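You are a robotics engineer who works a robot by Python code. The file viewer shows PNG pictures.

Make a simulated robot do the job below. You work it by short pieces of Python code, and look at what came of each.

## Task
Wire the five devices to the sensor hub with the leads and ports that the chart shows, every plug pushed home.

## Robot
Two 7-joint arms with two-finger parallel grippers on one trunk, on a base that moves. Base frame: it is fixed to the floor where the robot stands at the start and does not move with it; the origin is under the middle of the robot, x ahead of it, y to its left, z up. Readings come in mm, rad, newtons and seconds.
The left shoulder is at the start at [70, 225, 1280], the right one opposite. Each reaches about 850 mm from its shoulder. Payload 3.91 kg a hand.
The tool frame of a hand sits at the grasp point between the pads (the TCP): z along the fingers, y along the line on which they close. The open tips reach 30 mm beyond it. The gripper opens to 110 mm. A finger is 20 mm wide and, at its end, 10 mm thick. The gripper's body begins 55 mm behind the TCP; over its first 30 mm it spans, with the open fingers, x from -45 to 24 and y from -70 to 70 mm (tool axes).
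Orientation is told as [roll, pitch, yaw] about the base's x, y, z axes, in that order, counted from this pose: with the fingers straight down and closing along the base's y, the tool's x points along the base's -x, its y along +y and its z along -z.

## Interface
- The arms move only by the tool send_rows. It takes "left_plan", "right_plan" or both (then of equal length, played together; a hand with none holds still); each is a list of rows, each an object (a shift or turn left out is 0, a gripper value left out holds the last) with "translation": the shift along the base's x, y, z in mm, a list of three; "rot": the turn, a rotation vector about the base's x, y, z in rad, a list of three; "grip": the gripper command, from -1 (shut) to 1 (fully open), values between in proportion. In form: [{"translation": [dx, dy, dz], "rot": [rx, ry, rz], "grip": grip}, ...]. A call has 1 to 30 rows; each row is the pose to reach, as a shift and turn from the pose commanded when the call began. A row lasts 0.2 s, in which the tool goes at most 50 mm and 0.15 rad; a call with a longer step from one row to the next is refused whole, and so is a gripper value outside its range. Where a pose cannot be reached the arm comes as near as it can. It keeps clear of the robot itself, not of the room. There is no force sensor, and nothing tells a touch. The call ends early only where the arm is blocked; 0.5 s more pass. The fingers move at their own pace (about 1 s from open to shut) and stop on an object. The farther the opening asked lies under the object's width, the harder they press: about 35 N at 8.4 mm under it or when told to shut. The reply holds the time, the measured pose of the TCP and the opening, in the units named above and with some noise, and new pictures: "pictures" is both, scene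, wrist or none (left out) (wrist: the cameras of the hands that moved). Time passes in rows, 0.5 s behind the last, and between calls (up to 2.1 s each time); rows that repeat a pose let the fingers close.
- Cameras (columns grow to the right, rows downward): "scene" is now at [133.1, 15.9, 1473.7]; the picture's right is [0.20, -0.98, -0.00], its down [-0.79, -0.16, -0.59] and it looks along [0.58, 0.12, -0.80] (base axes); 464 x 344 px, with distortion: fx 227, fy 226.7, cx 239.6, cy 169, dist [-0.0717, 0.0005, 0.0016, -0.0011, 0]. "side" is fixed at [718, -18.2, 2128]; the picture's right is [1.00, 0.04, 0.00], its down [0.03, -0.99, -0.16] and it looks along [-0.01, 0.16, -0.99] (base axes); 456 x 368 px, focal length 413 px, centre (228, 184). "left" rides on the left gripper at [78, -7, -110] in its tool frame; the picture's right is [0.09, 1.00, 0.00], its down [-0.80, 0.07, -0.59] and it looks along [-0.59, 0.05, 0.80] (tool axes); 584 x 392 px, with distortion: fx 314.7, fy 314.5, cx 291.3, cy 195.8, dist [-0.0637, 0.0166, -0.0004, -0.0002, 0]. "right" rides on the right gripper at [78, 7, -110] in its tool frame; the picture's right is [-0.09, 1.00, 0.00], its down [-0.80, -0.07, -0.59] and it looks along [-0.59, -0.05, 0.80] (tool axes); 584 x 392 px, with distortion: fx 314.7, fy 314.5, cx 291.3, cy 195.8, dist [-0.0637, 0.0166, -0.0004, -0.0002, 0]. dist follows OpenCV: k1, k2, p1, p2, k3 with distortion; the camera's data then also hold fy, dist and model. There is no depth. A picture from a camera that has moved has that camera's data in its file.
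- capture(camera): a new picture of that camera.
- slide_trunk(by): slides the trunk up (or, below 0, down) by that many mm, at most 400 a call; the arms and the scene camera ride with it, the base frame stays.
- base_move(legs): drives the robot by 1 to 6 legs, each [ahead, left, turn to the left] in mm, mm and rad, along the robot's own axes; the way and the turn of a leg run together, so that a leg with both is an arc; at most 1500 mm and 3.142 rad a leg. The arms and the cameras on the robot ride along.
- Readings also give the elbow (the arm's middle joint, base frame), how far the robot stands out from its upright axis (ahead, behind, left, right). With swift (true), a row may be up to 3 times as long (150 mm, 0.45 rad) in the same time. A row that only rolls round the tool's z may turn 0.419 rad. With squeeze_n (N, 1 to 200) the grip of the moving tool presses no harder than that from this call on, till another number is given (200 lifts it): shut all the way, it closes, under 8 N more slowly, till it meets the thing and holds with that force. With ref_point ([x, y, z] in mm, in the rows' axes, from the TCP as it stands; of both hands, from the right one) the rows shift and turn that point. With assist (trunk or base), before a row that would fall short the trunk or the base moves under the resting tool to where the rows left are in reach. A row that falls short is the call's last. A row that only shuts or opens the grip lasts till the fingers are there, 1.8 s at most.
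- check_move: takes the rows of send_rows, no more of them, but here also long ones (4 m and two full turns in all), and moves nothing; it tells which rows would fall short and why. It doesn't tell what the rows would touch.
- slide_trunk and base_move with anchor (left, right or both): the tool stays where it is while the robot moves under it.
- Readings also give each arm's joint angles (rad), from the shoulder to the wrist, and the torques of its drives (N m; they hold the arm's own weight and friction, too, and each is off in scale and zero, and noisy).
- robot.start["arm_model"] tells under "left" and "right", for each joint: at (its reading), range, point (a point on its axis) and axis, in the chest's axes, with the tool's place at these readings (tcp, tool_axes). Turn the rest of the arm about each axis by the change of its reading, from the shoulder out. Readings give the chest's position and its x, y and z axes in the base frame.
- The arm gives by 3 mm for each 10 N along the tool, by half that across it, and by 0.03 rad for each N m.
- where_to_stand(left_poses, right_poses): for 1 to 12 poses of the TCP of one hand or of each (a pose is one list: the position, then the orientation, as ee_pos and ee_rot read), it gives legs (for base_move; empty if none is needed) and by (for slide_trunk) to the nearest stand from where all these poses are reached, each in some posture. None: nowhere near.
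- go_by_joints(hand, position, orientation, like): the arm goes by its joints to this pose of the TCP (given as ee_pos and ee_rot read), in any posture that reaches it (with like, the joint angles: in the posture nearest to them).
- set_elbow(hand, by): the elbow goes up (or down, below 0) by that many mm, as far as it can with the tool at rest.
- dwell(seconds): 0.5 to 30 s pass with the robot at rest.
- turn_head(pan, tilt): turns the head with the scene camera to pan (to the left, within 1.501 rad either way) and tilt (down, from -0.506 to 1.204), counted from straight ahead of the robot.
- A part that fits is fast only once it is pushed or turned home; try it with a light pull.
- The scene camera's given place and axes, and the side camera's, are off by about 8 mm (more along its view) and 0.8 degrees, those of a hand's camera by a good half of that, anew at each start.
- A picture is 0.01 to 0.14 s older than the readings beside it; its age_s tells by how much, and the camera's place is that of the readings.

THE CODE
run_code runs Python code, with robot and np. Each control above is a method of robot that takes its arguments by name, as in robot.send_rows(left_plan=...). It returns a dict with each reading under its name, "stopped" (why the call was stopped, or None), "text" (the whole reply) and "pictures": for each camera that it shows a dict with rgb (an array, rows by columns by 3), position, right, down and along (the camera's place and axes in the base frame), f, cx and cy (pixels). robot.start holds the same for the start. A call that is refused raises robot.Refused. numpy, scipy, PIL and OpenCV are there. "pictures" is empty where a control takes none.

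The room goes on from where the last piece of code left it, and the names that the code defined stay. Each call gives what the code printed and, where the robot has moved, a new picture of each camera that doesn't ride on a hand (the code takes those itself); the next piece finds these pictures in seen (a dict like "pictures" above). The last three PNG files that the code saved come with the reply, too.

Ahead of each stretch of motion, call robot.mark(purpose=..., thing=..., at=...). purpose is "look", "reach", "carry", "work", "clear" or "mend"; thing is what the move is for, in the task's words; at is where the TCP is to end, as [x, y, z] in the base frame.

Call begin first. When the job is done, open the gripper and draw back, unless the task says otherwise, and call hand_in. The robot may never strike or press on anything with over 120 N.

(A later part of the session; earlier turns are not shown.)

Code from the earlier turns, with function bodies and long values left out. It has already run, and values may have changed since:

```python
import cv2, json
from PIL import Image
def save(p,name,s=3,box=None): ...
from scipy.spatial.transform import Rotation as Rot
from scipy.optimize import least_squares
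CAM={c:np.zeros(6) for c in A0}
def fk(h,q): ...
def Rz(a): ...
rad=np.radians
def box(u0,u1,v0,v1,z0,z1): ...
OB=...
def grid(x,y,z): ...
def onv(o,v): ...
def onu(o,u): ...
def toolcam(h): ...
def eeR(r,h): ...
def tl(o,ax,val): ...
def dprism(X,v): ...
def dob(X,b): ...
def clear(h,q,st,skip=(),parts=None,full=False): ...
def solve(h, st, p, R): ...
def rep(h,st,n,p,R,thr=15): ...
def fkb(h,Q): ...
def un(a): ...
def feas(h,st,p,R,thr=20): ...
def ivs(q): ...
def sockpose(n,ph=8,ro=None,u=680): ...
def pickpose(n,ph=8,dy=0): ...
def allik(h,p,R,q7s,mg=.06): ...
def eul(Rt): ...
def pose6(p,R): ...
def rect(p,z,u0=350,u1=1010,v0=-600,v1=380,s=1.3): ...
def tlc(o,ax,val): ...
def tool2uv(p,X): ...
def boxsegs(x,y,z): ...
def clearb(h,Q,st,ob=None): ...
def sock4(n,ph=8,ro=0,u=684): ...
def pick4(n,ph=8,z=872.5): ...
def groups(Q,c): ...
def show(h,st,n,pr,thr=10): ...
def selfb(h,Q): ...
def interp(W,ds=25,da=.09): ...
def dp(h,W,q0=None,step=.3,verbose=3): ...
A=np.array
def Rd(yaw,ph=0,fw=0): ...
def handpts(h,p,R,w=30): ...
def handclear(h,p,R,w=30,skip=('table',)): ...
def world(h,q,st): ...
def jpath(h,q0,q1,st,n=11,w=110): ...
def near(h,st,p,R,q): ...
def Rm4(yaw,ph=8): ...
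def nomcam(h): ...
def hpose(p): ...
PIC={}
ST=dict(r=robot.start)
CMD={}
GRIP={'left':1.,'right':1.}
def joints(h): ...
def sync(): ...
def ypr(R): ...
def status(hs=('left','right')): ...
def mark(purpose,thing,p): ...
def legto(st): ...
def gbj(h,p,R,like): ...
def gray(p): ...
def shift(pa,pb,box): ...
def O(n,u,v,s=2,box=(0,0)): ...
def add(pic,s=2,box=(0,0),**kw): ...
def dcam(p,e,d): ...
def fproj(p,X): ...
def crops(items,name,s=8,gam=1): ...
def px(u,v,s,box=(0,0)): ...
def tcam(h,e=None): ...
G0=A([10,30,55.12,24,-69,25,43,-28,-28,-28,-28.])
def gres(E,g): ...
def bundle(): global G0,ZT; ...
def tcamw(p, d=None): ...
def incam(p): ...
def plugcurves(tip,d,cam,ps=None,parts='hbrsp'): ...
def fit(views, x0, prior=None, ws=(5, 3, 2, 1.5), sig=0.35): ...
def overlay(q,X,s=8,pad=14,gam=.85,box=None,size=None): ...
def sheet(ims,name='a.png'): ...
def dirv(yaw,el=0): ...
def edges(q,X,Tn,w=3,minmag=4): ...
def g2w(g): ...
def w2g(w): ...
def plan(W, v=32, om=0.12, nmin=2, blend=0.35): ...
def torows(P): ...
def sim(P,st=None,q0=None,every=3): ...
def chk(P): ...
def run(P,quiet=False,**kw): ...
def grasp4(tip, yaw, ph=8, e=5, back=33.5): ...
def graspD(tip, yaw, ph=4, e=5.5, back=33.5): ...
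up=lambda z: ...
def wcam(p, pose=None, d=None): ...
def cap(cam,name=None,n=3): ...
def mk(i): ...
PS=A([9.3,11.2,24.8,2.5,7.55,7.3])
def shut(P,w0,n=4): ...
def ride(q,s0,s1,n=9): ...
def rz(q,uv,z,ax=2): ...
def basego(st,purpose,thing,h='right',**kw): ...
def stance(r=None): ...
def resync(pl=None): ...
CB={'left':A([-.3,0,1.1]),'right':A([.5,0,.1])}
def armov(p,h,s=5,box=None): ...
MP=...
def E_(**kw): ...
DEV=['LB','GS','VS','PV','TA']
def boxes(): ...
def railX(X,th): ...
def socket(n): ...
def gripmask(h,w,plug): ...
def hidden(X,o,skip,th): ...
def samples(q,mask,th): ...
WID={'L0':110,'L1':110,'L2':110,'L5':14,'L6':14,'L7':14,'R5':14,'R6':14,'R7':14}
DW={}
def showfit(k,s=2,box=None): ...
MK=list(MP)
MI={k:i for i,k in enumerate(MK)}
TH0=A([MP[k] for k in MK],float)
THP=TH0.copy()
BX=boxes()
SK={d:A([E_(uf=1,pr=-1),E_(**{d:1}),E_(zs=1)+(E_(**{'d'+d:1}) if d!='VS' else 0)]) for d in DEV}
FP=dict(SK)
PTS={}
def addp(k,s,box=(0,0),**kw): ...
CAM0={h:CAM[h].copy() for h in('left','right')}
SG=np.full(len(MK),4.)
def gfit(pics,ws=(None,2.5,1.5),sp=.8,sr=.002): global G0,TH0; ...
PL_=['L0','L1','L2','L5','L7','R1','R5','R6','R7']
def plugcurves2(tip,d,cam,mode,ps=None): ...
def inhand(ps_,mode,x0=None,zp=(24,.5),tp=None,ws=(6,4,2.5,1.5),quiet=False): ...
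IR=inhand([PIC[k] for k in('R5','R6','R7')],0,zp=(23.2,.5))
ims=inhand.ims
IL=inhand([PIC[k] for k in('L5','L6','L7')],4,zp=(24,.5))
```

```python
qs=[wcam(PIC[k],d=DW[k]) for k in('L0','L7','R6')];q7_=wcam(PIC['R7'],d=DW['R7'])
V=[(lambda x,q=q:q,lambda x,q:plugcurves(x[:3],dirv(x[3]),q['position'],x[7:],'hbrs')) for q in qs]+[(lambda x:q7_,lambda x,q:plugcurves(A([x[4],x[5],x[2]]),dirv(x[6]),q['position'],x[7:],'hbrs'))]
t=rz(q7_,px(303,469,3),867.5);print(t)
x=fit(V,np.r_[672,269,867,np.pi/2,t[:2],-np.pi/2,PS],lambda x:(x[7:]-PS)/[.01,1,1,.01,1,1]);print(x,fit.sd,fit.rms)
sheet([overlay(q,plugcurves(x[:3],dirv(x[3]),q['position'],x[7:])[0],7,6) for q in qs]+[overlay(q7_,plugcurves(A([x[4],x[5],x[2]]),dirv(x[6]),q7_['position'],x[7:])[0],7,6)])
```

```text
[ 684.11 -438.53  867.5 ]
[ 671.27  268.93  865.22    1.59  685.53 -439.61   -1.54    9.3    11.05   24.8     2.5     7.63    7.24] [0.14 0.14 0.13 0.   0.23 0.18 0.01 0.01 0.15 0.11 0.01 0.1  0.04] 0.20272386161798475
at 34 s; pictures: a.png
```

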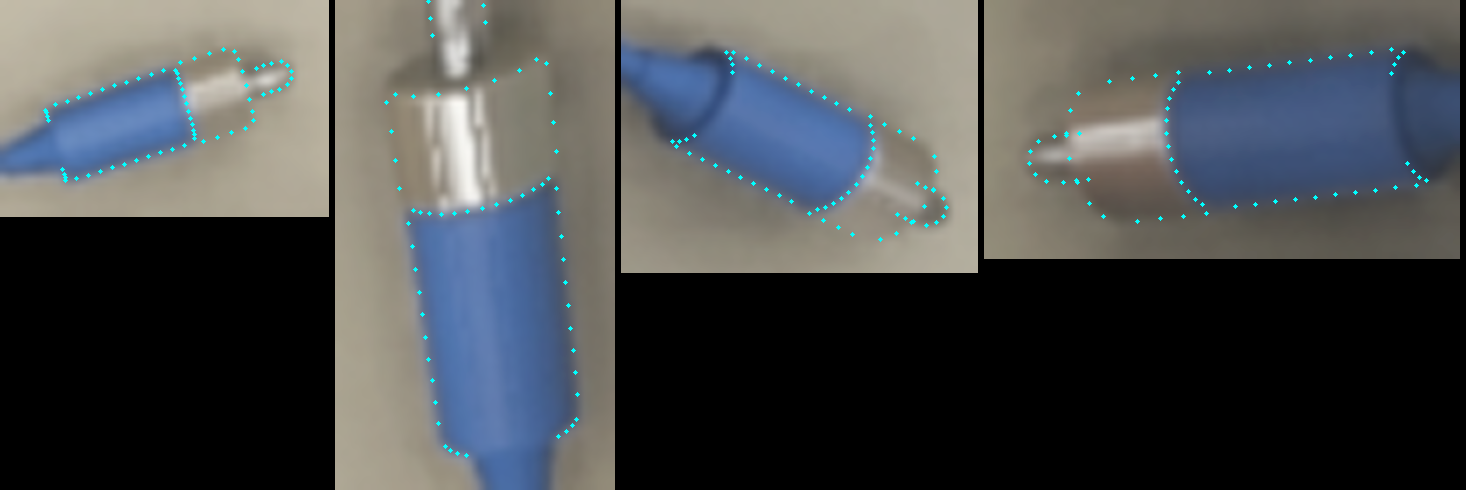

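```python
ZP=865.3;ZT=857.8
def mbox(k,extra=0):
    lo,hi=BX[k][0]@TH0,BX[k][1]@TH0;lo,hi=railX(lo,TH0),railX(hi,TH0);return box(lo[0],hi[0],lo[1],hi[1],ZT,hi[2]+extra)
TH0[MI['VS']]=THP[MI['VS']]=-295.2
for k in BX: OB[k]=mbox(k)
OB['table']=box(369,988,-567,352,828,ZT)
q=tcamw(PIC['S6']);q['rgb']=PIC['S6']['rgb']
X=[]
for d in('VS','PV','TA'):
    c=OB[d][0];X+=[[c[0],c[1],z] for z in(964.6,974.6,984.6,994.6)]+[[c[0]+a*25,c[1]+b*32,964.6] for a in(-1,1) for b in(-1,1)]
sheet([overlay(q,A(X),14,8,.7)])
q=wcam(PIC['L7'],d=DW['L7'])
print('GS block',[rz(q,px(*a,2),v,1) for a,v in(((975,460),128),((1088,446),128),((1107,483),128))])
print('eye',rz(q,px(1105,244,2),749.5,0))
q=wcam(PIC['R7'],d=DW['R7']);print('TA disc',rz(q,px(35,1055,3),775,0),rz(q,px(108,1005,3),-451,1))
```

```text
GS block [array([731.37, 128.  , 961.64]), array([767.58, 128.  , 962.74]), array([765.64, 128.  , 978.11])]
eye [749.5  212.14 962.74]
TA disc [ 775.   -481.06  966.48] [ 755.8  -451.    969.55]
at 34 s; pictures: a.png
```

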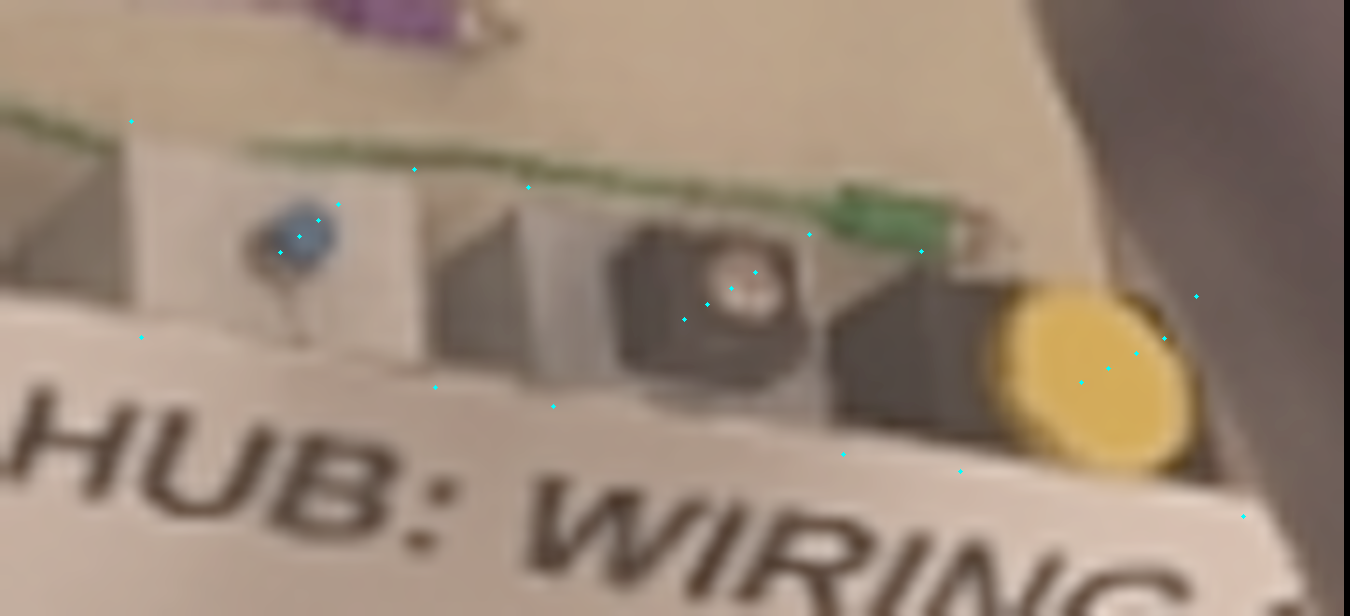

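```python
for d,(a,b,zt) in dict(VS=(9,9,982),PV=(17,17,994),GS=(19,23,980),LB=(13,27,972),TA=(25,25,973)).items():
    c=OB[d][0];OB['top'+d]=box(c[0]-a,c[0]+a,c[1]-b,c[1]+b,960,zt)
HOLD={'right':IR,'left':IL}
def plugpose(h,n,gap,R):   # tool position that puts the pin's tip `gap` before the socket's face
    return socket(n)-[gap,0,0]-R@HOLD[h][1]
Rr=Rd(0.3,3.7);pr_=plugpose('right','VS',5,Rr)-DW['R7'][:3]
print(pr_,Rr@IR[2],handclear('right',pr_+[15,0,0],Rr,15))
P=plan({'right':[(pr_,Rr,None)]},v=12);sim(P,every=2)
mark('carry','orange lead, plug for the vacuum switch',pr_)
run(P)
def loc(k,w=14,plug=True,ws=(6,4,2.5,1.5),d0=None,sp=.8,sr=.0015,quiet=False):
    p=PIC[k];p['mask']=gripmask(p['cam'],w,plug);d=np.zeros(6) if d0 is None else A(d0,float)
    for w_ in ws:
        q=wcam(p,d=d);Am,Tn,Wt=samples(q,p['mask'],TH0);X=railX(Am@TH0,TH0);uv,n,wt=edges(q,X,Tn,w_)
        def res(d):
            r=((fproj(wcam(p,d=d),X)-uv)*n).sum(1)*wt*Wt/.5;c=max(1.5,w_);return np.r_[d[:3]/sp,d[3:]/sr,np.sign(r)*c*np.sqrt(np.log1p((r/c)**2))]
        sol=least_squares(res,d,x_scale='jac');d=sol.x
    DW[k]=d;sd=np.sqrt(np.diag(np.linalg.inv(sol.jac.T@sol.jac)))
    if not quiet: print(k,'d',d[:3],np.degrees(d[3:]),'sd',sd[:3],len(X),'med %.2f'%np.median(abs(sol.fun[6:])),'read-cmd',p['read'][0]-p['pose'][0],'cam-cmd',hpose(p)[0]+hpose(p)[1]@CB[p['cam']]-p['pose'][0])
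    return p['pose'][0]+d[:3],Rot.from_rotvec(d[3:]).as_matrix()@p['pose'][1]
cap('right','R8',4);t,R=loc('R8');I8=inhand(PIC['R8'],0,x0=IR[0],zp=(24.8,.3))
print('tip-socket',t+R@IR[1]-socket('VS'),R@IR[2])
Image.fromarray(showfit('R8',3)).save('a.png');save(PIC['R8'],'b.png',12,(250,150,320,270))
```

```text
[ 688.69 -295.53  931.84] [1.   0.   0.01] (2, 'topVS')
   r 0 [ 685. -296.  966.] [ 1.35  0.98 -2.04  1.81 -1.06 -0.17  2.37]  arm 29 self 214 (29, 'chart')
   r 2 [ 687. -296.  950.] [ 1.32  0.97 -2.05  1.79 -0.99 -0.21  2.35]  arm 17 self 212 (18, 'topVS')
   r 4 [ 688. -296.  934.] [ 1.28  0.96 -2.07  1.77 -0.93 -0.24  2.32]  arm 6 self 209 (5, 'topVS')
   r 5 [ 689. -296.  932.] [ 1.28  0.96 -2.07  1.76 -0.92 -0.25  2.32]  arm 5 self 209 (4, 'topVS')
right 6 rows; min arm 5 (4, 'topVS') margin 0.41
t 35.4 stop None stance [ 333.54  -20.06   -0.03 1437.8 ]
  right [ 690.24 -296.65  930.4 ] cmd [ 688.69 -295.53  931.84] w 13.4 q [ 1.29  0.96 -2.08  1.76 -0.91 -0.24  2.32] arm clr 6 elb [ 581. -481. 1377.]
R8 d [-0.35  0.01 -0.99] [ 0.08 -0.01 -0.12] sd [0.07 0.14 0.1 ] 128 med 0.49 read-cmd [ 1.55 -1.11 -1.44] cam-cmd [ 0.92 -0.54 -1.92]
right centre [-1.7  -0.03 25.73] yaw,tilt [ 3.39 -9.31] tip [-34.2    1.89  20.39] sd [0.35 0.1  0.49] [0.36 0.65] rms 0.26
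tip-socket [-4.38 -0.5  -1.13] [1.   0.   0.01]
at 35 s; pictures: scene, side, a.png, b.png
```

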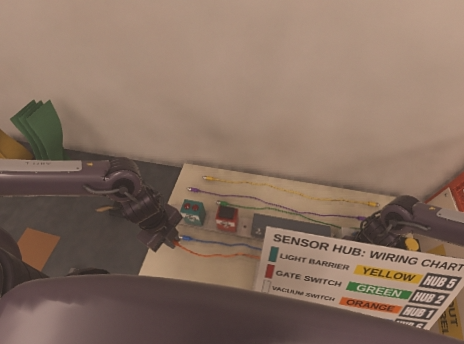

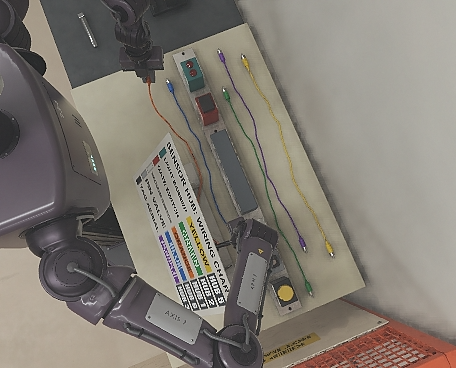

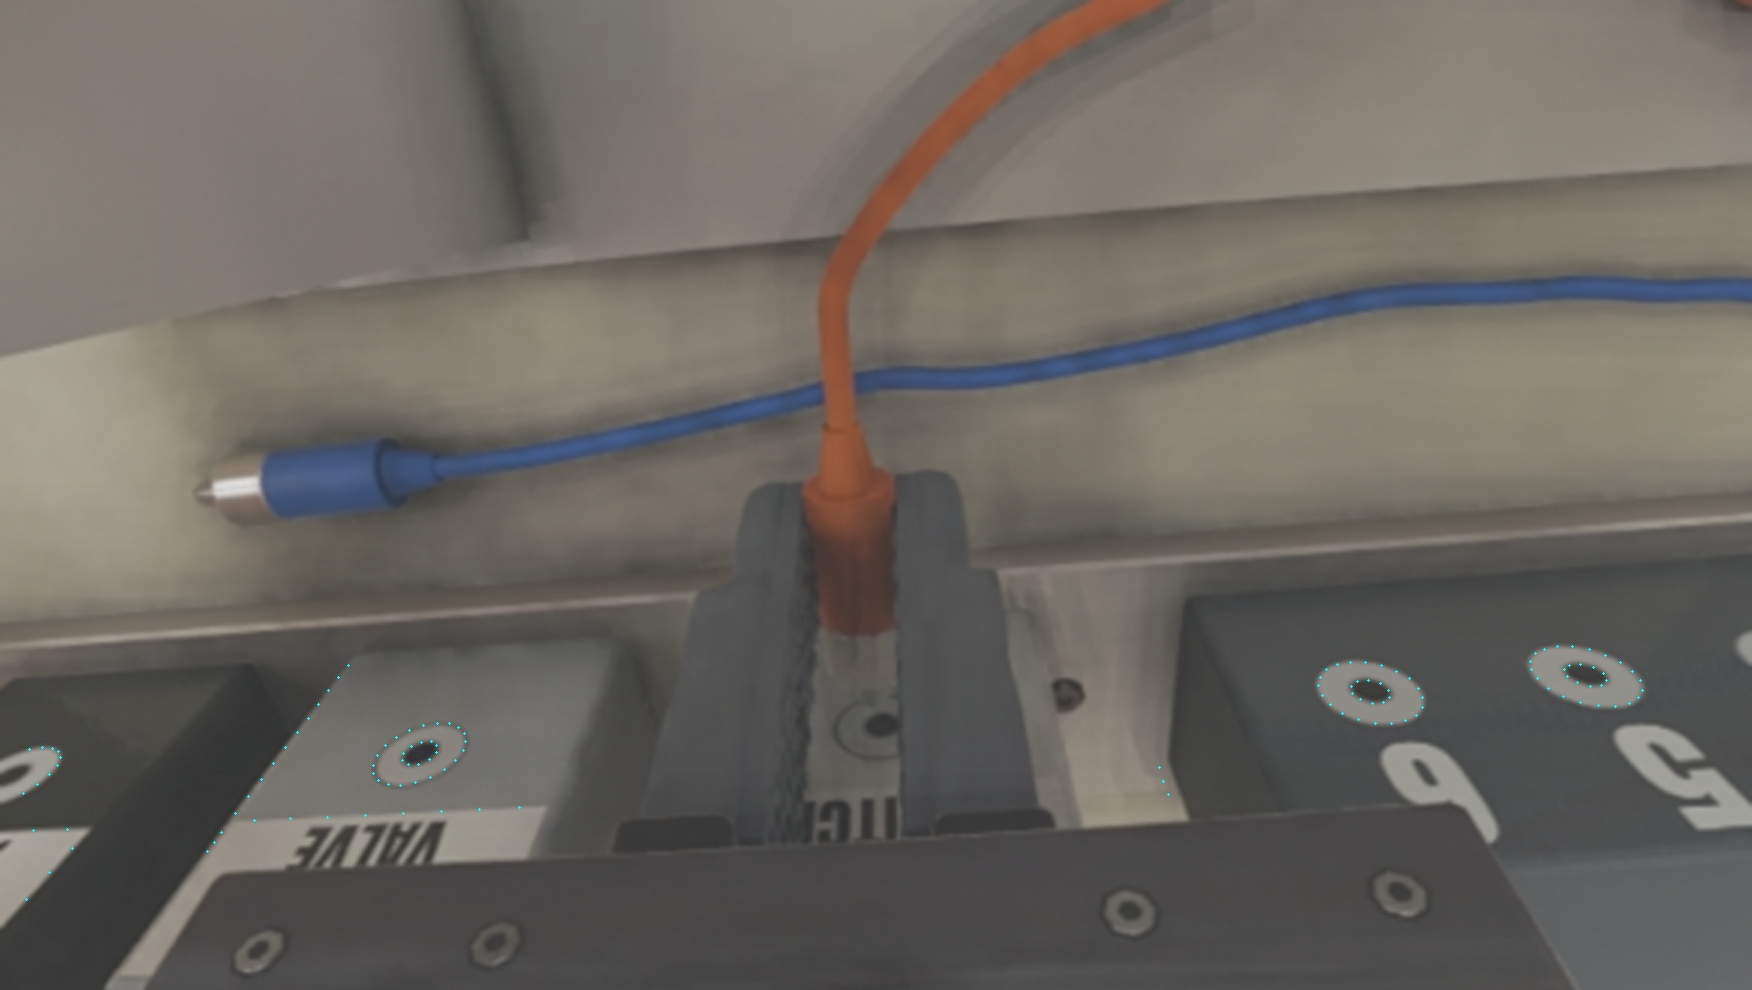

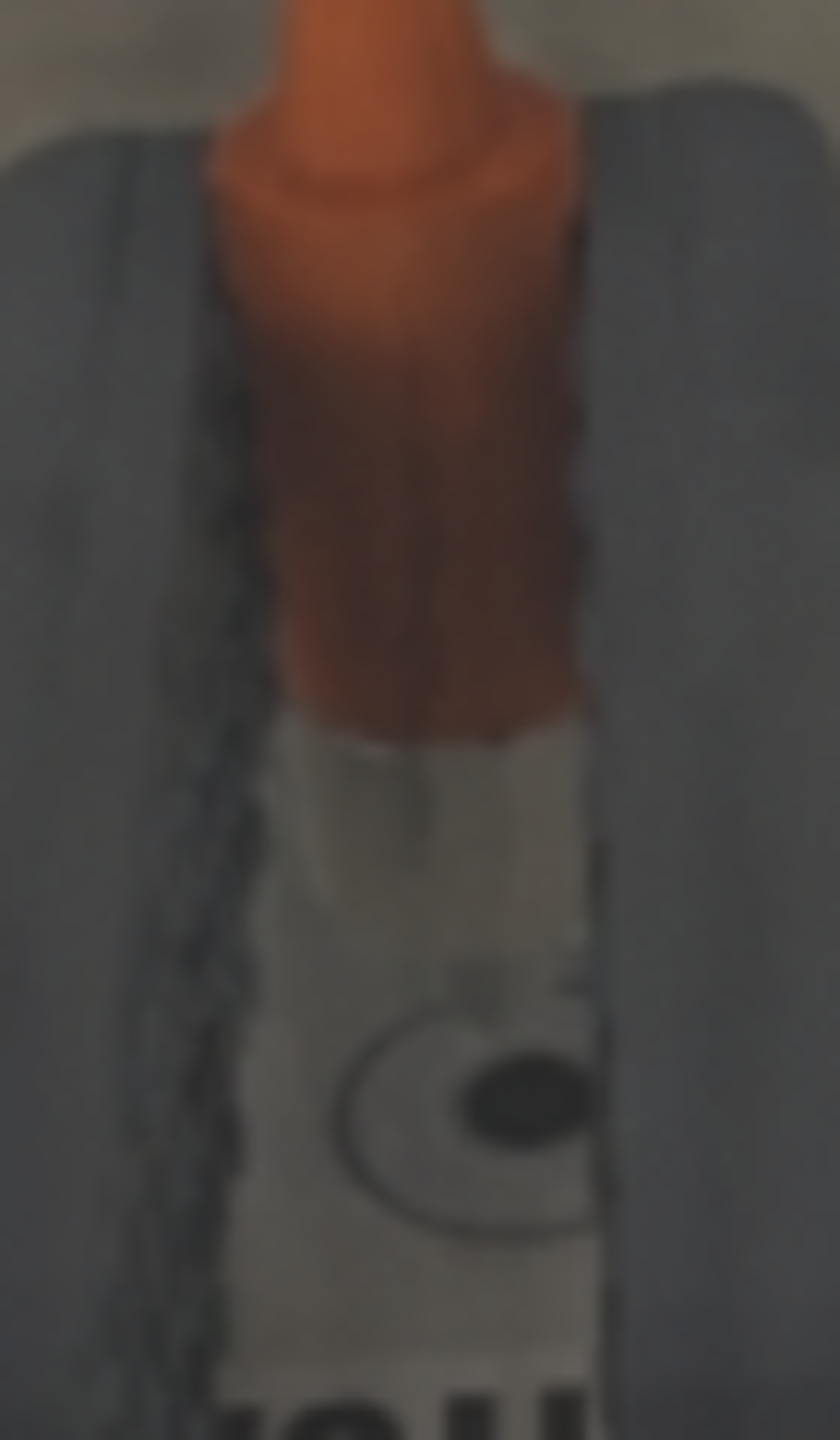

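```python
import inspect
_samples=samples
def samples(q,mask,th):
    Am,Tn,Wt=_samples(q,mask,th);Am=Am.copy();o=q['position']
    ring=(np.abs(Am[:,1,MI['Ro']])+np.abs(Am[:,2,MI['Ro']]))>.5;X=Am@th
    nrm=Am[:,:,MI['Ro']];base=ring&(((o-X)*nrm).sum(1)>0);Am[base,0,MI['pr']]=0
    return Am,Tn,Wt
TH0[MI['pr']]=THP[MI['pr']]=1.
addp('R8',12,(250,150),VS=(530,1102));addp('R8',3,s3=(1067,694))
PL_.append('R8');gfit(PL_,ws=(2.5,1.5,1.5))
def tipvs(k,n,hold=None):
    p=PIC[k];d=DW[k];t=p['pose'][0]+d[:3];R=Rot.from_rotvec(d[3:]).as_matrix()@p['pose'][1];H=hold or HOLD[p['cam']]
    return t+R@H[1]-socket(n),R@H[2]
print(tipvs('R8','VS'));q=wcam(PIC['R8'],d=DW['R8']);print(fproj(q,socket('VS')),px(530,1102,12,(250,150)))
print(shift(PIC['R7'],PIC['R8'],(266,145,300,172)),shift(PIC['R7'],PIC['R8'],(274,200,297,214)))
```

```text
uf 724.86(0.45) uh 724.14(0.45) Dd 49.91(0.24) Dh 49.59(0.98) wd 64.12(0.37) zd 965.10(1.76) zh 954.90(1.23) hl 19.71(0.48) hr -231.47(0.72) LB 225.20(0.42) GS 105.01(0.44) VS -294.30(0.75) PV -385.20(0.66) TA -475.50(0.91) H1 -4.86(0.42) dH 39.93(0.08) zs 907.41(0.75) zsh 908.46(0.59) Ro 8.80(0.04) Ri 3.33(0.05) rho 1.86(0.36) zl0 923.15(0.62) zl1 956.33(0.58) wl 61.15(0.26) psi 3.88(0.93) dLB 0.09(0.47) dGS 0.08(0.49) dPV -0.27(0.45) dTA -0.04(0.47) pr 0.20(0.07) us 750.56(0.78) sv1 323.74(1.16) sv2 45.58(0.83) sv3 -253.63(0.73) sv4 -535.68(1.71) zsc 871.50(1.01)
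left [ 0.16 -1.93  7.47] [ 0.14 -0.65 -0.38]
right [  3.79 -10.07  -1.51] [-0.17 -0.26  0.11]
grip rms 0.49
L0 [-0.84 -0.36  0.33] [-0.02  0.02  0.03] 272 med 0.27
L1 [-0.36 -0.46  0.13] [-0.11  0.03 -0.06] 113 med 0.29
L2 [-0.31 -0.41 -0.01] [-0.02  0.01 -0.06] 4 med 0.26
L5 [ 0.16  0.23 -0.19] [0.04 0.02 0.05] 2 med 0.28
L7 [2.08 1.18 0.16] [0.04 0.02 0.22] 152 med 0.23
R1 [-0.18 -0.05 -0.12] [-0.    0.04 -0.02] 2 med 0.24
R5 [ 0.23 -0.53  0.49] [-0.06 -0.07 -0.04] 22 med 0.41
R6 [ 0.29 -0.8  -0.71] [ 0.04  0.01 -0.1 ] 228 med 0.25
R7 [-0.83  0.65  0.36] [ 0.11 -0.03  0.1 ] 228 med 0.31
R8 [-0.22  0.24 -0.83] [ 0.05 -0.   -0.09] 133 med 0.44
(array([-4.53, -1.18, -0.89]), array([1.  , 0.  , 0.01]))
[[293.67 241.29]] [293.7083333333333, 241.375]
[0.47 0.41] [ 1.96 -0.19]
at 35 s; pictures: none, as the robot has not moved
```

```python
def enh(p,box,s=10,X=None):
    im=p['rgb'][box[1]:box[3],box[0]:box[2]].astype(float);lo,hi=np.percentile(im,[1,99.5]);im=np.clip((im-lo)/(hi-lo),0,1)*255
    q=incam(p);q['rgb']=p['rgb'].copy();q['rgb'][box[1]:box[3],box[0]:box[2]]=im.astype(np.uint8)
    return overlay(q,A([[0,0,1e5]])*[1,1,1] if X is None else X,s,box=box,gam=1)
Xp=plugcurves2(IR[1],IR[2],tcam('right')['position'],0)[0]
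p8=cap('right',n=8)
sheet([enh(PIC['R6'],(262,150,306,256),9,Xp),enh(PIC['R7'],(262,150,306,256),9,Xp),enh(p8,(262,150,306,256),9,Xp),enh(p8,(262,150,306,256),9)])
```

```text
at 35 s; pictures: a.png
```

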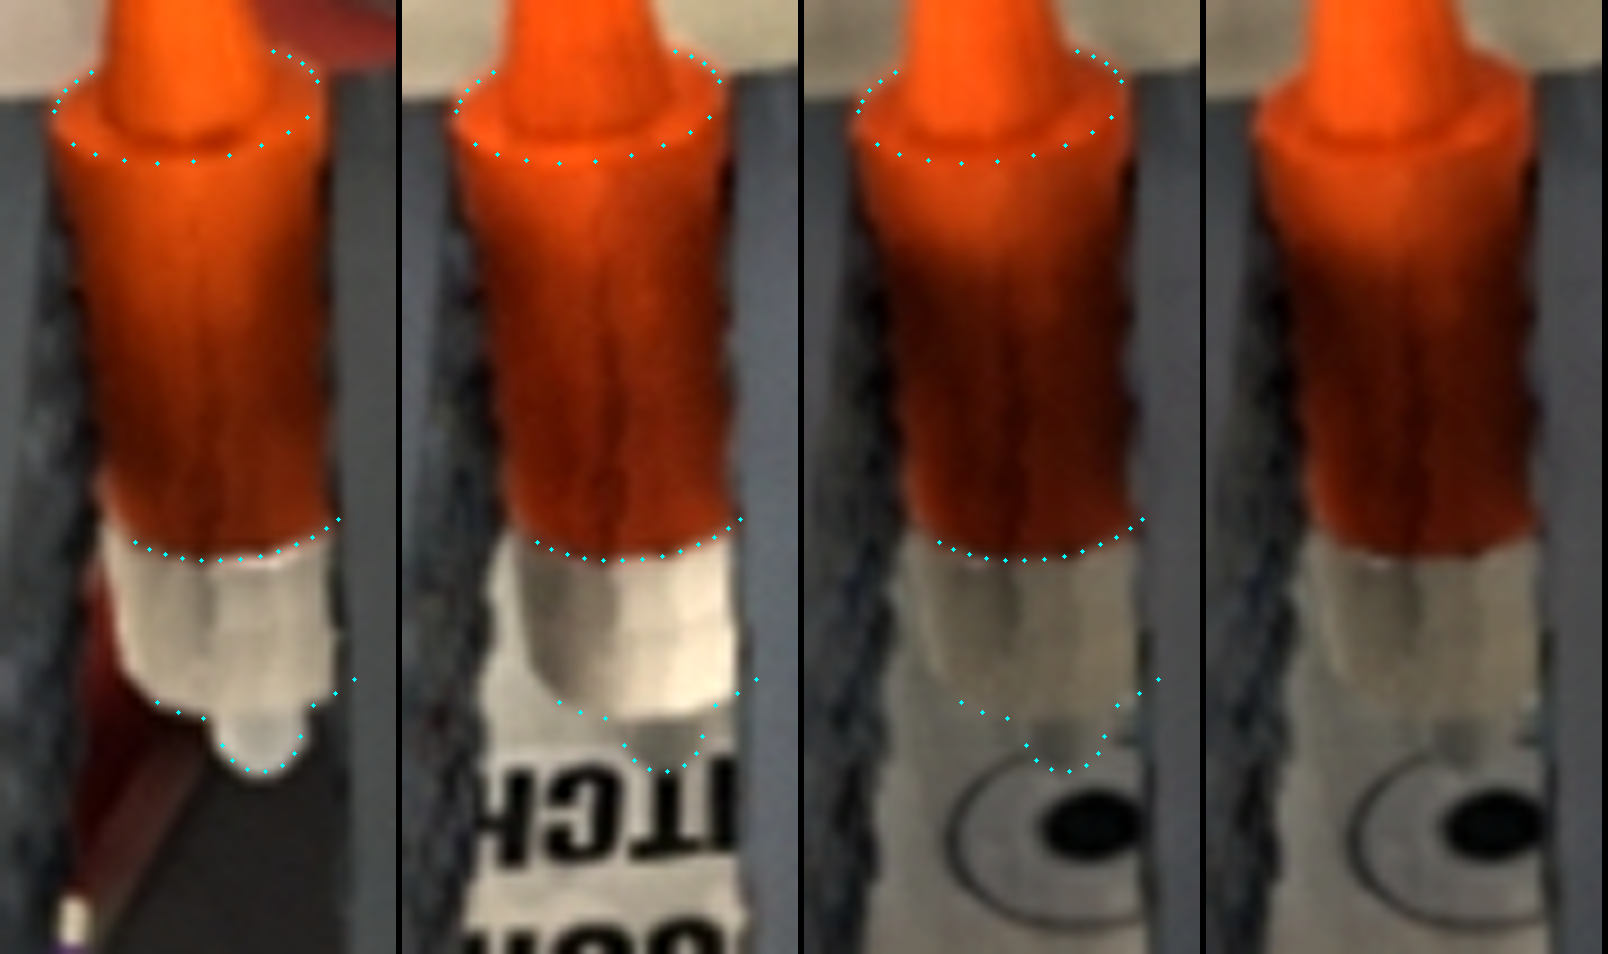

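```python
def line(h,pts,w=None):
    p0,R0=CMD[h];w=g2w(GRIP[h]) if w is None else w;return {h:[(p0+A(d,float),R0,w) for d in pts]}
e=tipvs('R8','VS')[0]
P=line('right',[[1,-e[1],-e[2]],[2.5,-e[1],-e[2]],[4.5,-e[1],-e[2]],[6.5,-e[1],-e[2]],[8.5,-e[1],-e[2]]])
mark('work','orange plug into the vacuum switch',P['right'][-1][0])
tq0=A(ST['r']['right_joint torques'])
run(P);cap('right','R9',5);loc('R9',d0=DW['R8'],ws=(4,2.5,1.5));print(tipvs('R9','VS'),tq0,ST['r']['right_joint torques'])
sheet([enh(PIC['R9'],(262,150,306,256),9,Xp),enh(PIC['R9'],(262,150,306,256),9)])
```

```text
t 36.7 stop None stance [ 331.37  -17.56   -0.05 1438.3 ]
  right [ 696.11 -294.56  932.7 ] cmd [ 697.19 -294.36  932.73] w 13.4 q [ 1.29  0.94 -2.07  1.74 -0.93 -0.23  2.32] arm clr 10 elb [ 585. -479. 1378.]
R9 d [-2.83  0.21  0.29] [ 0.04  0.   -0.11] sd [0.06 0.13 0.09] 138 med 0.43 read-cmd [-1.09 -0.2  -0.03] cam-cmd [-1.49  0.2   1.26]
(array([ 1.36, -0.05,  1.12]), array([1.  , 0.  , 0.01])) [11.56  2.05  5.97  2.15  0.03  0.07 -0.01] [14.28, 0.77, 8.04, 0.48, 1.04, -0.37, 0.0]
at 37 s; pictures: scene, side, a.png
```

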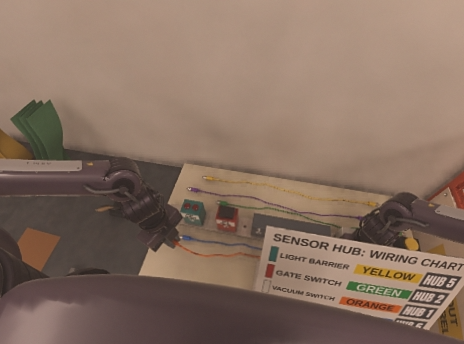

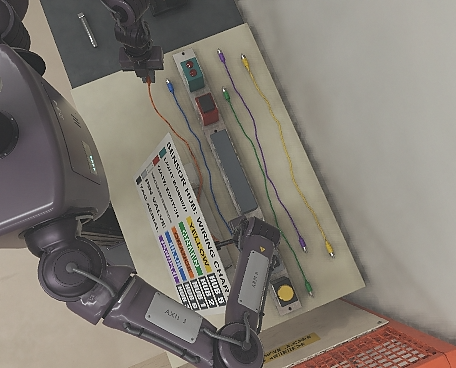

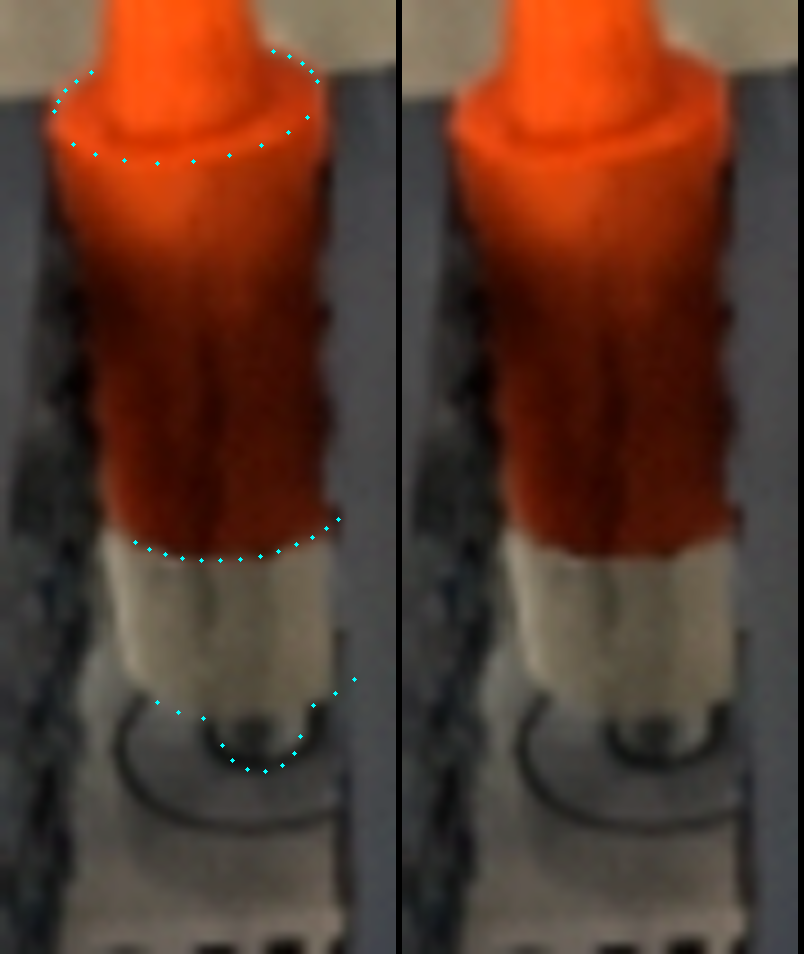

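```python
def force(h,tq0,tq=None,verbose=True):
    tq=A(ST['r'][h+'_joint torques']) if tq is None else tq;q=joints(h);p,R,P_,A_=fk(h,q);tip=p+R@HOLD[h][1]
    J=np.cross(A_,tip-P_)/1000;sg=A([.6,.6,.4,.4,.08,.08,.08]);F,*_=np.linalg.lstsq(J/sg[:,None],(tq-tq0)/sg,rcond=None)
    if verbose: print(h,'force of the hand on the plug',Rz(stance()[2])@F,'resid',tq-tq0-J@F)
    return Rz(stance()[2])@F
force('right',tq0)
```

```text
right force of the hand on the plug [ 4.32  0.77 -0.15] resid [ 0.48 -0.72  0.1  -0.81 -0.02  0.07  0.04]
at 37 s; pictures: none, as the robot has not moved
```

```python
P=line('right',[[2,0,-.3],[4,0,-.5],[6,0,-.5],[8,0,-.5],[10,0,-.5]])
mark('work','orange plug into the vacuum switch',P['right'][-1][0])
run(P);cap('right','R10',5);loc('R10',d0=DW['R9'],ws=(6,4,2.5,1.5),sp=3);print(tipvs('R10','VS'));force('right',tq0)
sheet([enh(PIC['R10'],(262,150,306,256),9,Xp),enh(PIC['R10'],(262,150,306,256),9)])
```

```text
t 38.0 stop None stance [ 330.39  -17.78   -0.05 1438.4 ]
  right [ 702.47 -294.78  933.9 ] cmd [ 707.19 -294.36  932.23] w 13.4 q [ 1.29  0.92 -2.06  1.71 -0.94 -0.21  2.32] arm clr 14 elb [ 586. -472. 1378.]
R10 d [-5.81  0.22  0.96] [-0.05  0.06  0.01] sd [0.06 0.13 0.09] 139 med 0.44 read-cmd [-4.72 -0.42  1.67] cam-cmd [-4.27 -0.11  1.58]
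(array([ 8.35, -0.  ,  1.26]), array([1.  , 0.  , 0.01]))
right force of the hand on the plug [10.62  1.36 -5.16] resid [ 0.69 -0.   -0.16 -0.64  0.    0.07  0.01]
at 38 s; pictures: scene, side, a.png
```

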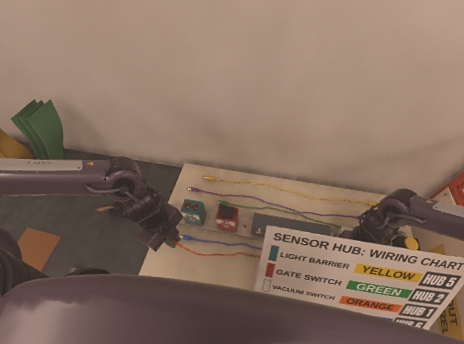

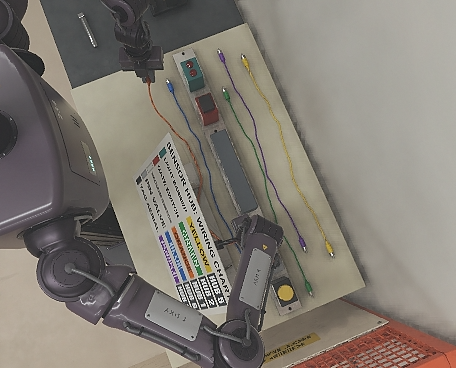

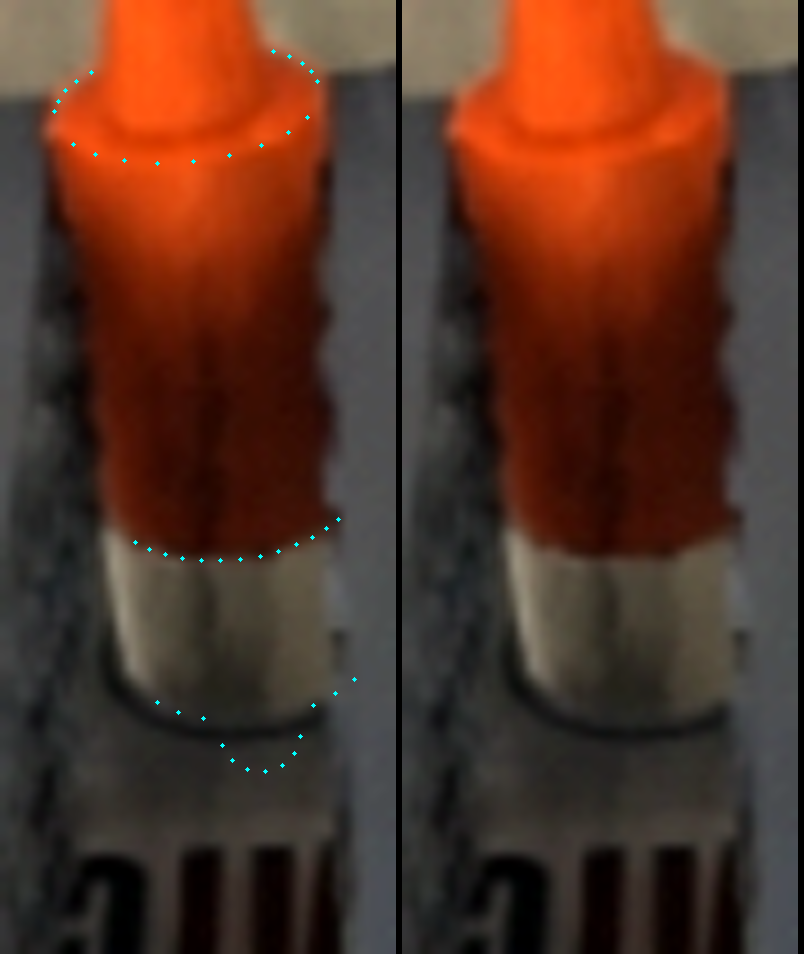

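```python
P=line('right',[[2,0,.4],[4,0,.8],[5,0,.8]])
mark('work','orange plug into the vacuum switch',P['right'][-1][0])
run(P);cap('right','R11',5);loc('R11',d0=DW['R10']-[4.5,0,.5,0,0,0],ws=(6,4,2.5,1.5),sp=5);print(tipvs('R11','VS'));force('right',tq0)
sheet([enh(PIC['R10'],(262,150,306,256),9,Xp),enh(PIC['R11'],(262,150,306,256),9,Xp),enh(PIC['R11'],(262,150,306,256),9)])
```

```text
t 38.8 stop None stance [ 328.23  -18.45   -0.05 1439.1 ]
  right [ 702.79 -294.81  934.1 ] cmd [ 712.19 -294.36  933.03] w 13.4 q [ 1.29  0.92 -2.06  1.7  -0.95 -0.19  2.31] arm clr 15 elb [ 590. -470. 1374.]
R11 d [-10.38   0.26   0.22] [-0.11  0.11  0.07] sd [0.06 0.13 0.09] 139 med 0.48 read-cmd [-9.41 -0.46  1.07] cam-cmd [-8.36 -0.29  0.91]
(array([8.76, 0.04, 1.28]), array([1.  , 0.  , 0.01]))
right force of the hand on the plug [16.62 -0.9  -2.74] resid [ 1.09 -0.1  -0.1  -1.51 -0.02  0.15 -0.12]
at 39 s; pictures: scene, side, a.png
```

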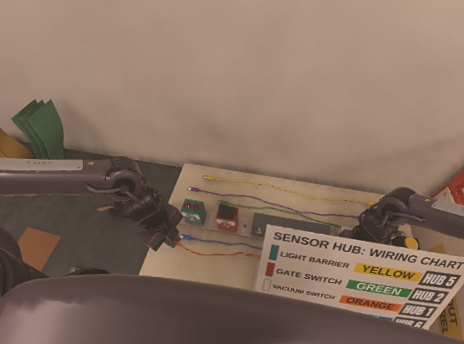

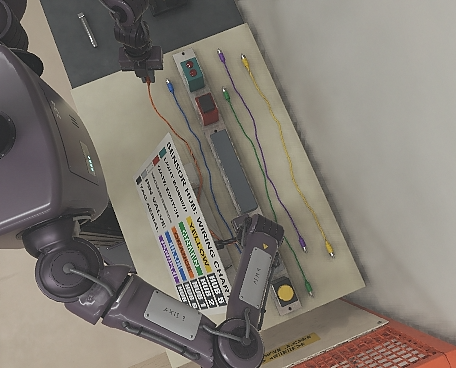

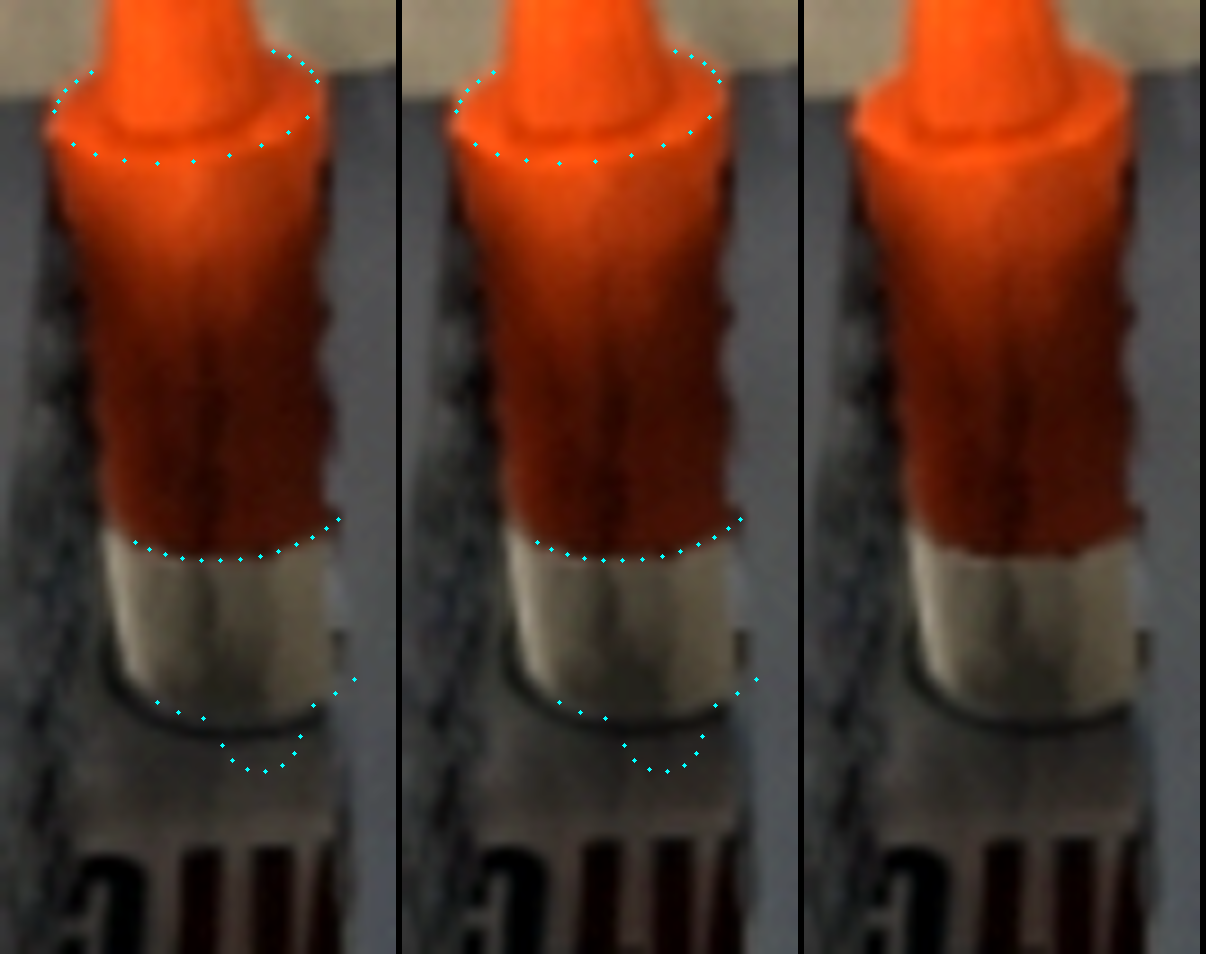

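```python
P=line('right',[[-4,0,0],[-8,0,0],[-11,0,0],[-13.5,0,0]])
mark('work','light pull on the orange plug in the vacuum switch',P['right'][-1][0])
run(P);cap('right','R12',5);loc('R12',d0=DW['R11']+[13,0,0,0,0,0],ws=(6,4,2.5,1.5),sp=5);print(tipvs('R12','VS'));force('right',tq0)
sheet([enh(PIC['R11'],(262,150,306,256),9,Xp),enh(PIC['R12'],(262,150,306,256),9,Xp),enh(PIC['R12'],(262,150,306,256),9)])
```

```text
t 40.0 stop None stance [ 334.13  -18.25   -0.01 1438.  ]
  right [ 702.07 -294.71  933.5 ] cmd [ 698.69 -294.36  933.03] w 13.4 q [ 1.29  0.94 -2.06  1.74 -0.93 -0.23  2.32] arm clr 13 elb [ 583. -475. 1374.]
R12 d [2.87 0.15 0.15] [ 0.06 -0.03 -0.11] sd [0.06 0.13 0.09] 139 med 0.44 read-cmd [ 3.37 -0.35  0.47] cam-cmd [ 3.38  0.3  -0.31]
(array([ 8.57, -0.1 ,  1.3 ]), array([1.  , 0.  , 0.01]))
right force of the hand on the plug [-4.39  0.29  2.36] resid [-0.27 -0.11  0.2  -0.07 -0.01 -0.01 -0.06]
at 40 s; pictures: scene, side, a.png
```

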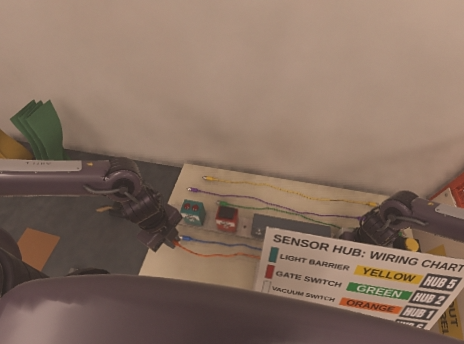

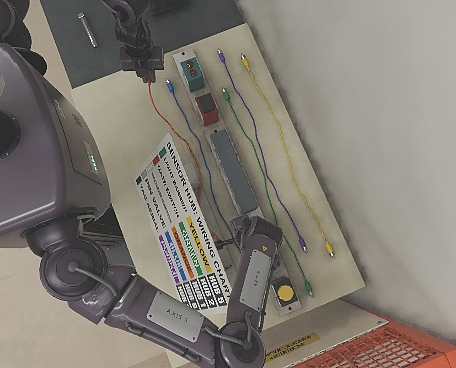

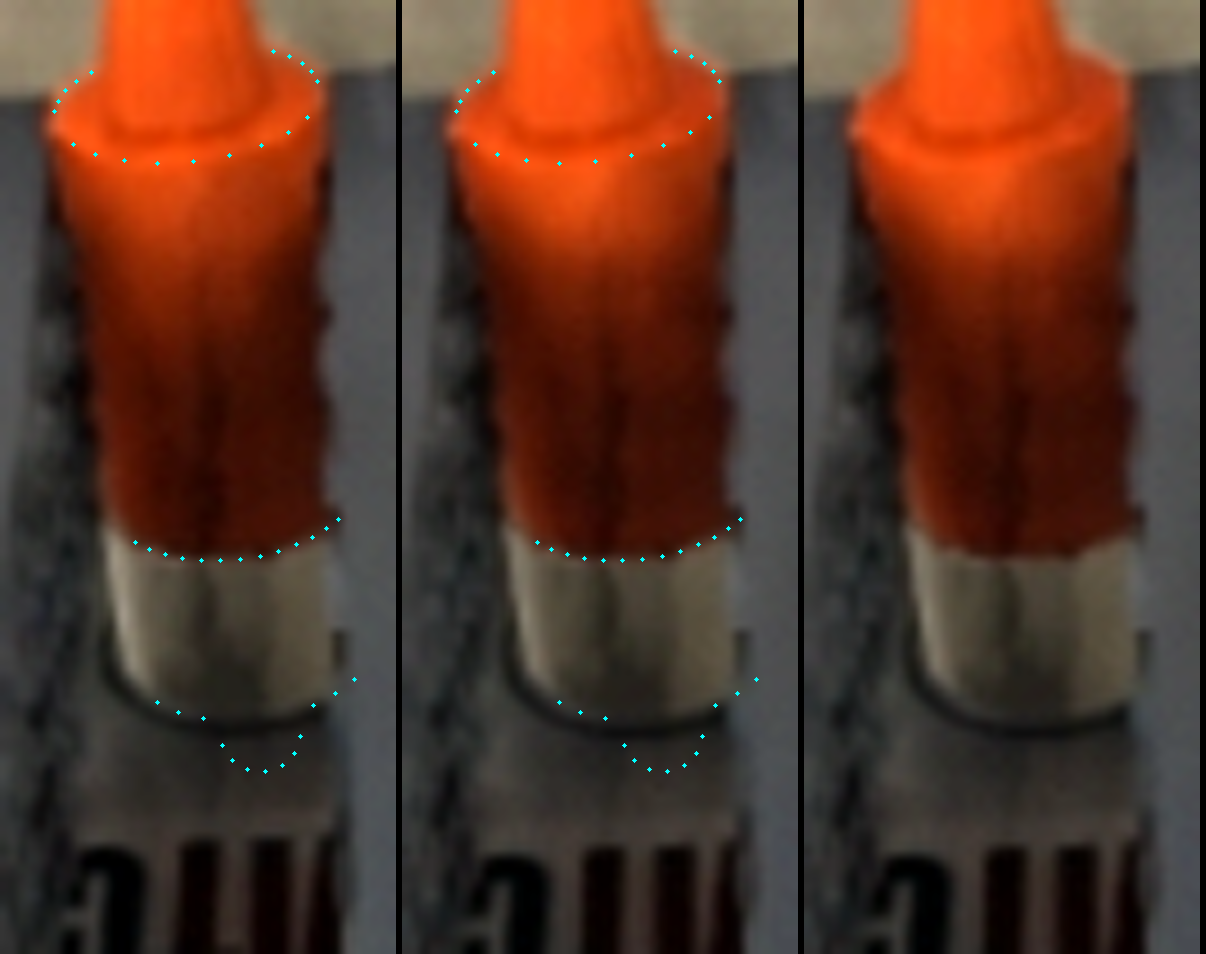

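```python
for d in DEV: SK[d][2]=E_(zsh=1);FP[d]=SK[d]
for n in SK: SK[n][0]=E_(uf=1,pr=-1)
BX['hub'][0][0]=E_(uf=1);BX['hub'][1][0]=E_(uf=1,Dh=1)
gfit(PL_,ws=(2.5,1.5,1.5))
for k in('R9','R10','R11','R12'): loc(k,d0=DW[k],ws=(2,1.5),sp=5,quiet=True);print(k,tipvs(k,'VS')[0])
HOLD['left']=IL
Rl_=Rm4(0.2,8);pl_=plugpose('left','H1',6,Rl_);print(pl_,Rl_@IL[2],handclear('left',pl_+[15,0,0],Rl_,15))
p0,R0=CMD['right']
P1=plan({'right':[(p0+[3,0,0],R0,16),(p0+[3,0,0],R0,34)]},nmin=3)
W={'right':[(p0+[1,0,40],Rd(0,8),40),(A([696,-240,1000.]),Rd(5,10),44),(A([690,-172,985.]),Rd(8,9),44)],
   'left':[(A([635,170,1010.]),Rm4(52),None),(A([672,40,1000.]),Rm4(12),None),(pl_+[-2,0,42],Rl_,None)]}
P=plan(W,v=24,om=.11);qe=sim(P,every=2)
def armgap(q,st=None):
    st=st or stance();S_={}
    for h in q:
        p,R,P_=world(h,q[h],st);L=np.linspace(0,1,6)[:,None];S_[h]=(np.vstack([P_[3]+L*(P_[4]-P_[3]),P_[5],(P_[5]+p)/2+R[:,2]*-20,handpts(h,p,R,40)]),np.r_[70,[48]*5,42,42,np.zeros(len(handpts(h,p,R)))])
    a,b=S_['left'],S_['right'];return (np.linalg.norm(a[0][:,None]-b[0][None],axis=2)-a[1][:,None]-b[1][None]).min()
print(armgap(qe))
```

```text
uf 724.41(0.42) uh 724.50(4.00) Dd 50.00(0.23) Dh 49.56(0.97) wd 64.20(0.36) zd 965.08(1.78) zh 955.77(1.22) hl 20.10(0.43) hr -231.74(0.70) LB 225.39(0.41) GS 105.39(0.39) VS -294.45(0.74) PV -385.00(0.65) TA -474.80(0.86) H1 -4.67(0.40) dH 39.99(0.07) zs 908.00(4.00) zsh 908.05(0.56) Ro 8.81(0.04) Ri 3.33(0.06) rho 2.25(0.35) zl0 923.73(0.56) zl1 956.81(0.54) wl 60.97(0.25) psi 3.53(0.91) dLB 0.00(1.00) dGS 0.00(1.00) dPV 0.00(1.00) dTA 0.00(1.00) pr 0.21(0.07) us 750.31(0.77) sv1 324.13(1.13) sv2 45.98(0.80) sv3 -253.94(0.71) sv4 -535.54(1.71) zsc 871.81(1.00)
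left [ 0.14 -1.95  7.51] [ 0.14 -0.65 -0.39]
right [  3.79 -10.1   -1.48] [-0.18 -0.26  0.11]
grip rms 0.49
L0 [-0.73 -0.28  0.24] [-0.    0.02  0.03] 272 med 0.26
L1 [-0.27 -0.63 -0.03] [-0.1   0.04 -0.05] 113 med 0.28
L2 [-0.25 -0.35  0.02] [-0.02  0.01 -0.05] 4 med 0.24
L5 [ 0.19  0.24 -0.16] [0.03 0.01 0.06] 2 med 0.29
L7 [1.95 1.19 0.34] [0.04 0.03 0.2 ] 152 med 0.26
R1 [-0.21 -0.06 -0.14] [ 0.    0.05 -0.02] 2 med 0.29
R5 [ 0.2  -0.44  0.37] [-0.05 -0.06 -0.03] 22 med 0.39
R6 [ 0.15 -0.53 -0.45] [ 0.06 -0.   -0.06] 228 med 0.24
R7 [-0.82  0.41  0.26] [ 0.12 -0.03  0.09] 228 med 0.33
R8 [-0.17  0.05 -0.93] [ 0.01 -0.   -0.1 ] 133 med 0.40
R9 [ 1.89 -0.17  0.43]
R10 [ 8.89 -0.11  0.51]
R11 [ 9.29 -0.09  0.58]
R12 [ 9.11 -0.22  0.58]
[686.46  -4.81 933.05] [ 1. -0. -0.] (11, 'hub')
   r 0 [ 699. -294.  936.] [ 1.29  0.94 -2.06  1.74 -0.94 -0.22  2.32]  arm 14 self 215 (6, 'topVS')
   r 2 [ 699. -294.  959.] [ 1.34  0.96 -2.04  1.76 -1.03 -0.17  2.35]  arm 30 self 219 (16, 'VS')
   r 4 [ 699. -285.  976.] [ 1.37  0.94 -2.02  1.79 -1.1  -0.13  2.38]  arm 44 self 218 (18, 'VS')
   r 6 [ 698. -268.  986.] [ 1.39  0.9  -2.01  1.81 -1.13 -0.12  2.41]  arm 51 self 212 (19, 'VS')
   r 8 [ 697. -250.  994.] [ 1.4   0.86 -1.99  1.83 -1.17 -0.11  2.45]  arm 58 self 206 (21, 'VS')
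   r 10 [ 694. -215.  994.] [ 1.38  0.76 -1.98  1.83 -1.18 -0.12  2.51]  arm 58 self 196 (24, 'chart')
   r 12 [ 690. -177.  986.] [ 1.35  0.65 -1.97  1.8  -1.18 -0.15  2.57]  arm 51 self 185 (24, 'chart')
   r 13 [ 690. -172.  985.] [ 1.35  0.64 -1.97  1.8  -1.18 -0.15  2.58]  arm 50 self 184 (24, 'chart')
right 14 rows; min arm 14 (6, 'topVS') margin 0.28
   l 0 [ 621.  230. 1010.] [ 1.44  1.24 -2.12  2.18 -0.95 -0.27  0.44]  arm 228 self 138 (82, 'LB')
   l 2 [ 630.  193. 1010.] [ 1.44  1.07 -2.1   2.15 -0.98 -0.27  0.42]  arm 189 self 129 (74, 'LB')
   l 4 [ 641.  149. 1008.] [ 1.44  0.87 -2.08  2.09 -1.02 -0.24  0.37]  arm 145 self 132 (65, 'GS')
   l 6 [ 653.  107. 1005.] [ 1.44  0.67 -2.06  2.01 -1.05 -0.19  0.27]  arm 104 self 147 (55, 'GS')
   l 8 [ 665.   66. 1002.] [ 1.44  0.49 -2.04  1.9  -1.07 -0.14  0.14]  arm 70 self 162 (54, 'GS')
   l 10 [677.  23. 991.] [ 1.42  0.3  -2.05  1.75 -1.08 -0.08 -0.02]  arm 40 self 169 (40, 'hub')
   l 12 [684.  -2. 977.] [ 1.4   0.19 -2.06  1.63 -1.07 -0.05 -0.12]  arm 30 self 161 (34, 'hub')
   l 13 [684.  -5. 975.] [ 1.4   0.18 -2.06  1.62 -1.07 -0.05 -0.13]  arm 30 self 159 (33, 'hub')
left 14 rows; min arm 30 (33, 'hub') margin 0.33
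46.964547066753006
at 40 s; pictures: none, as the robot has not moved
```

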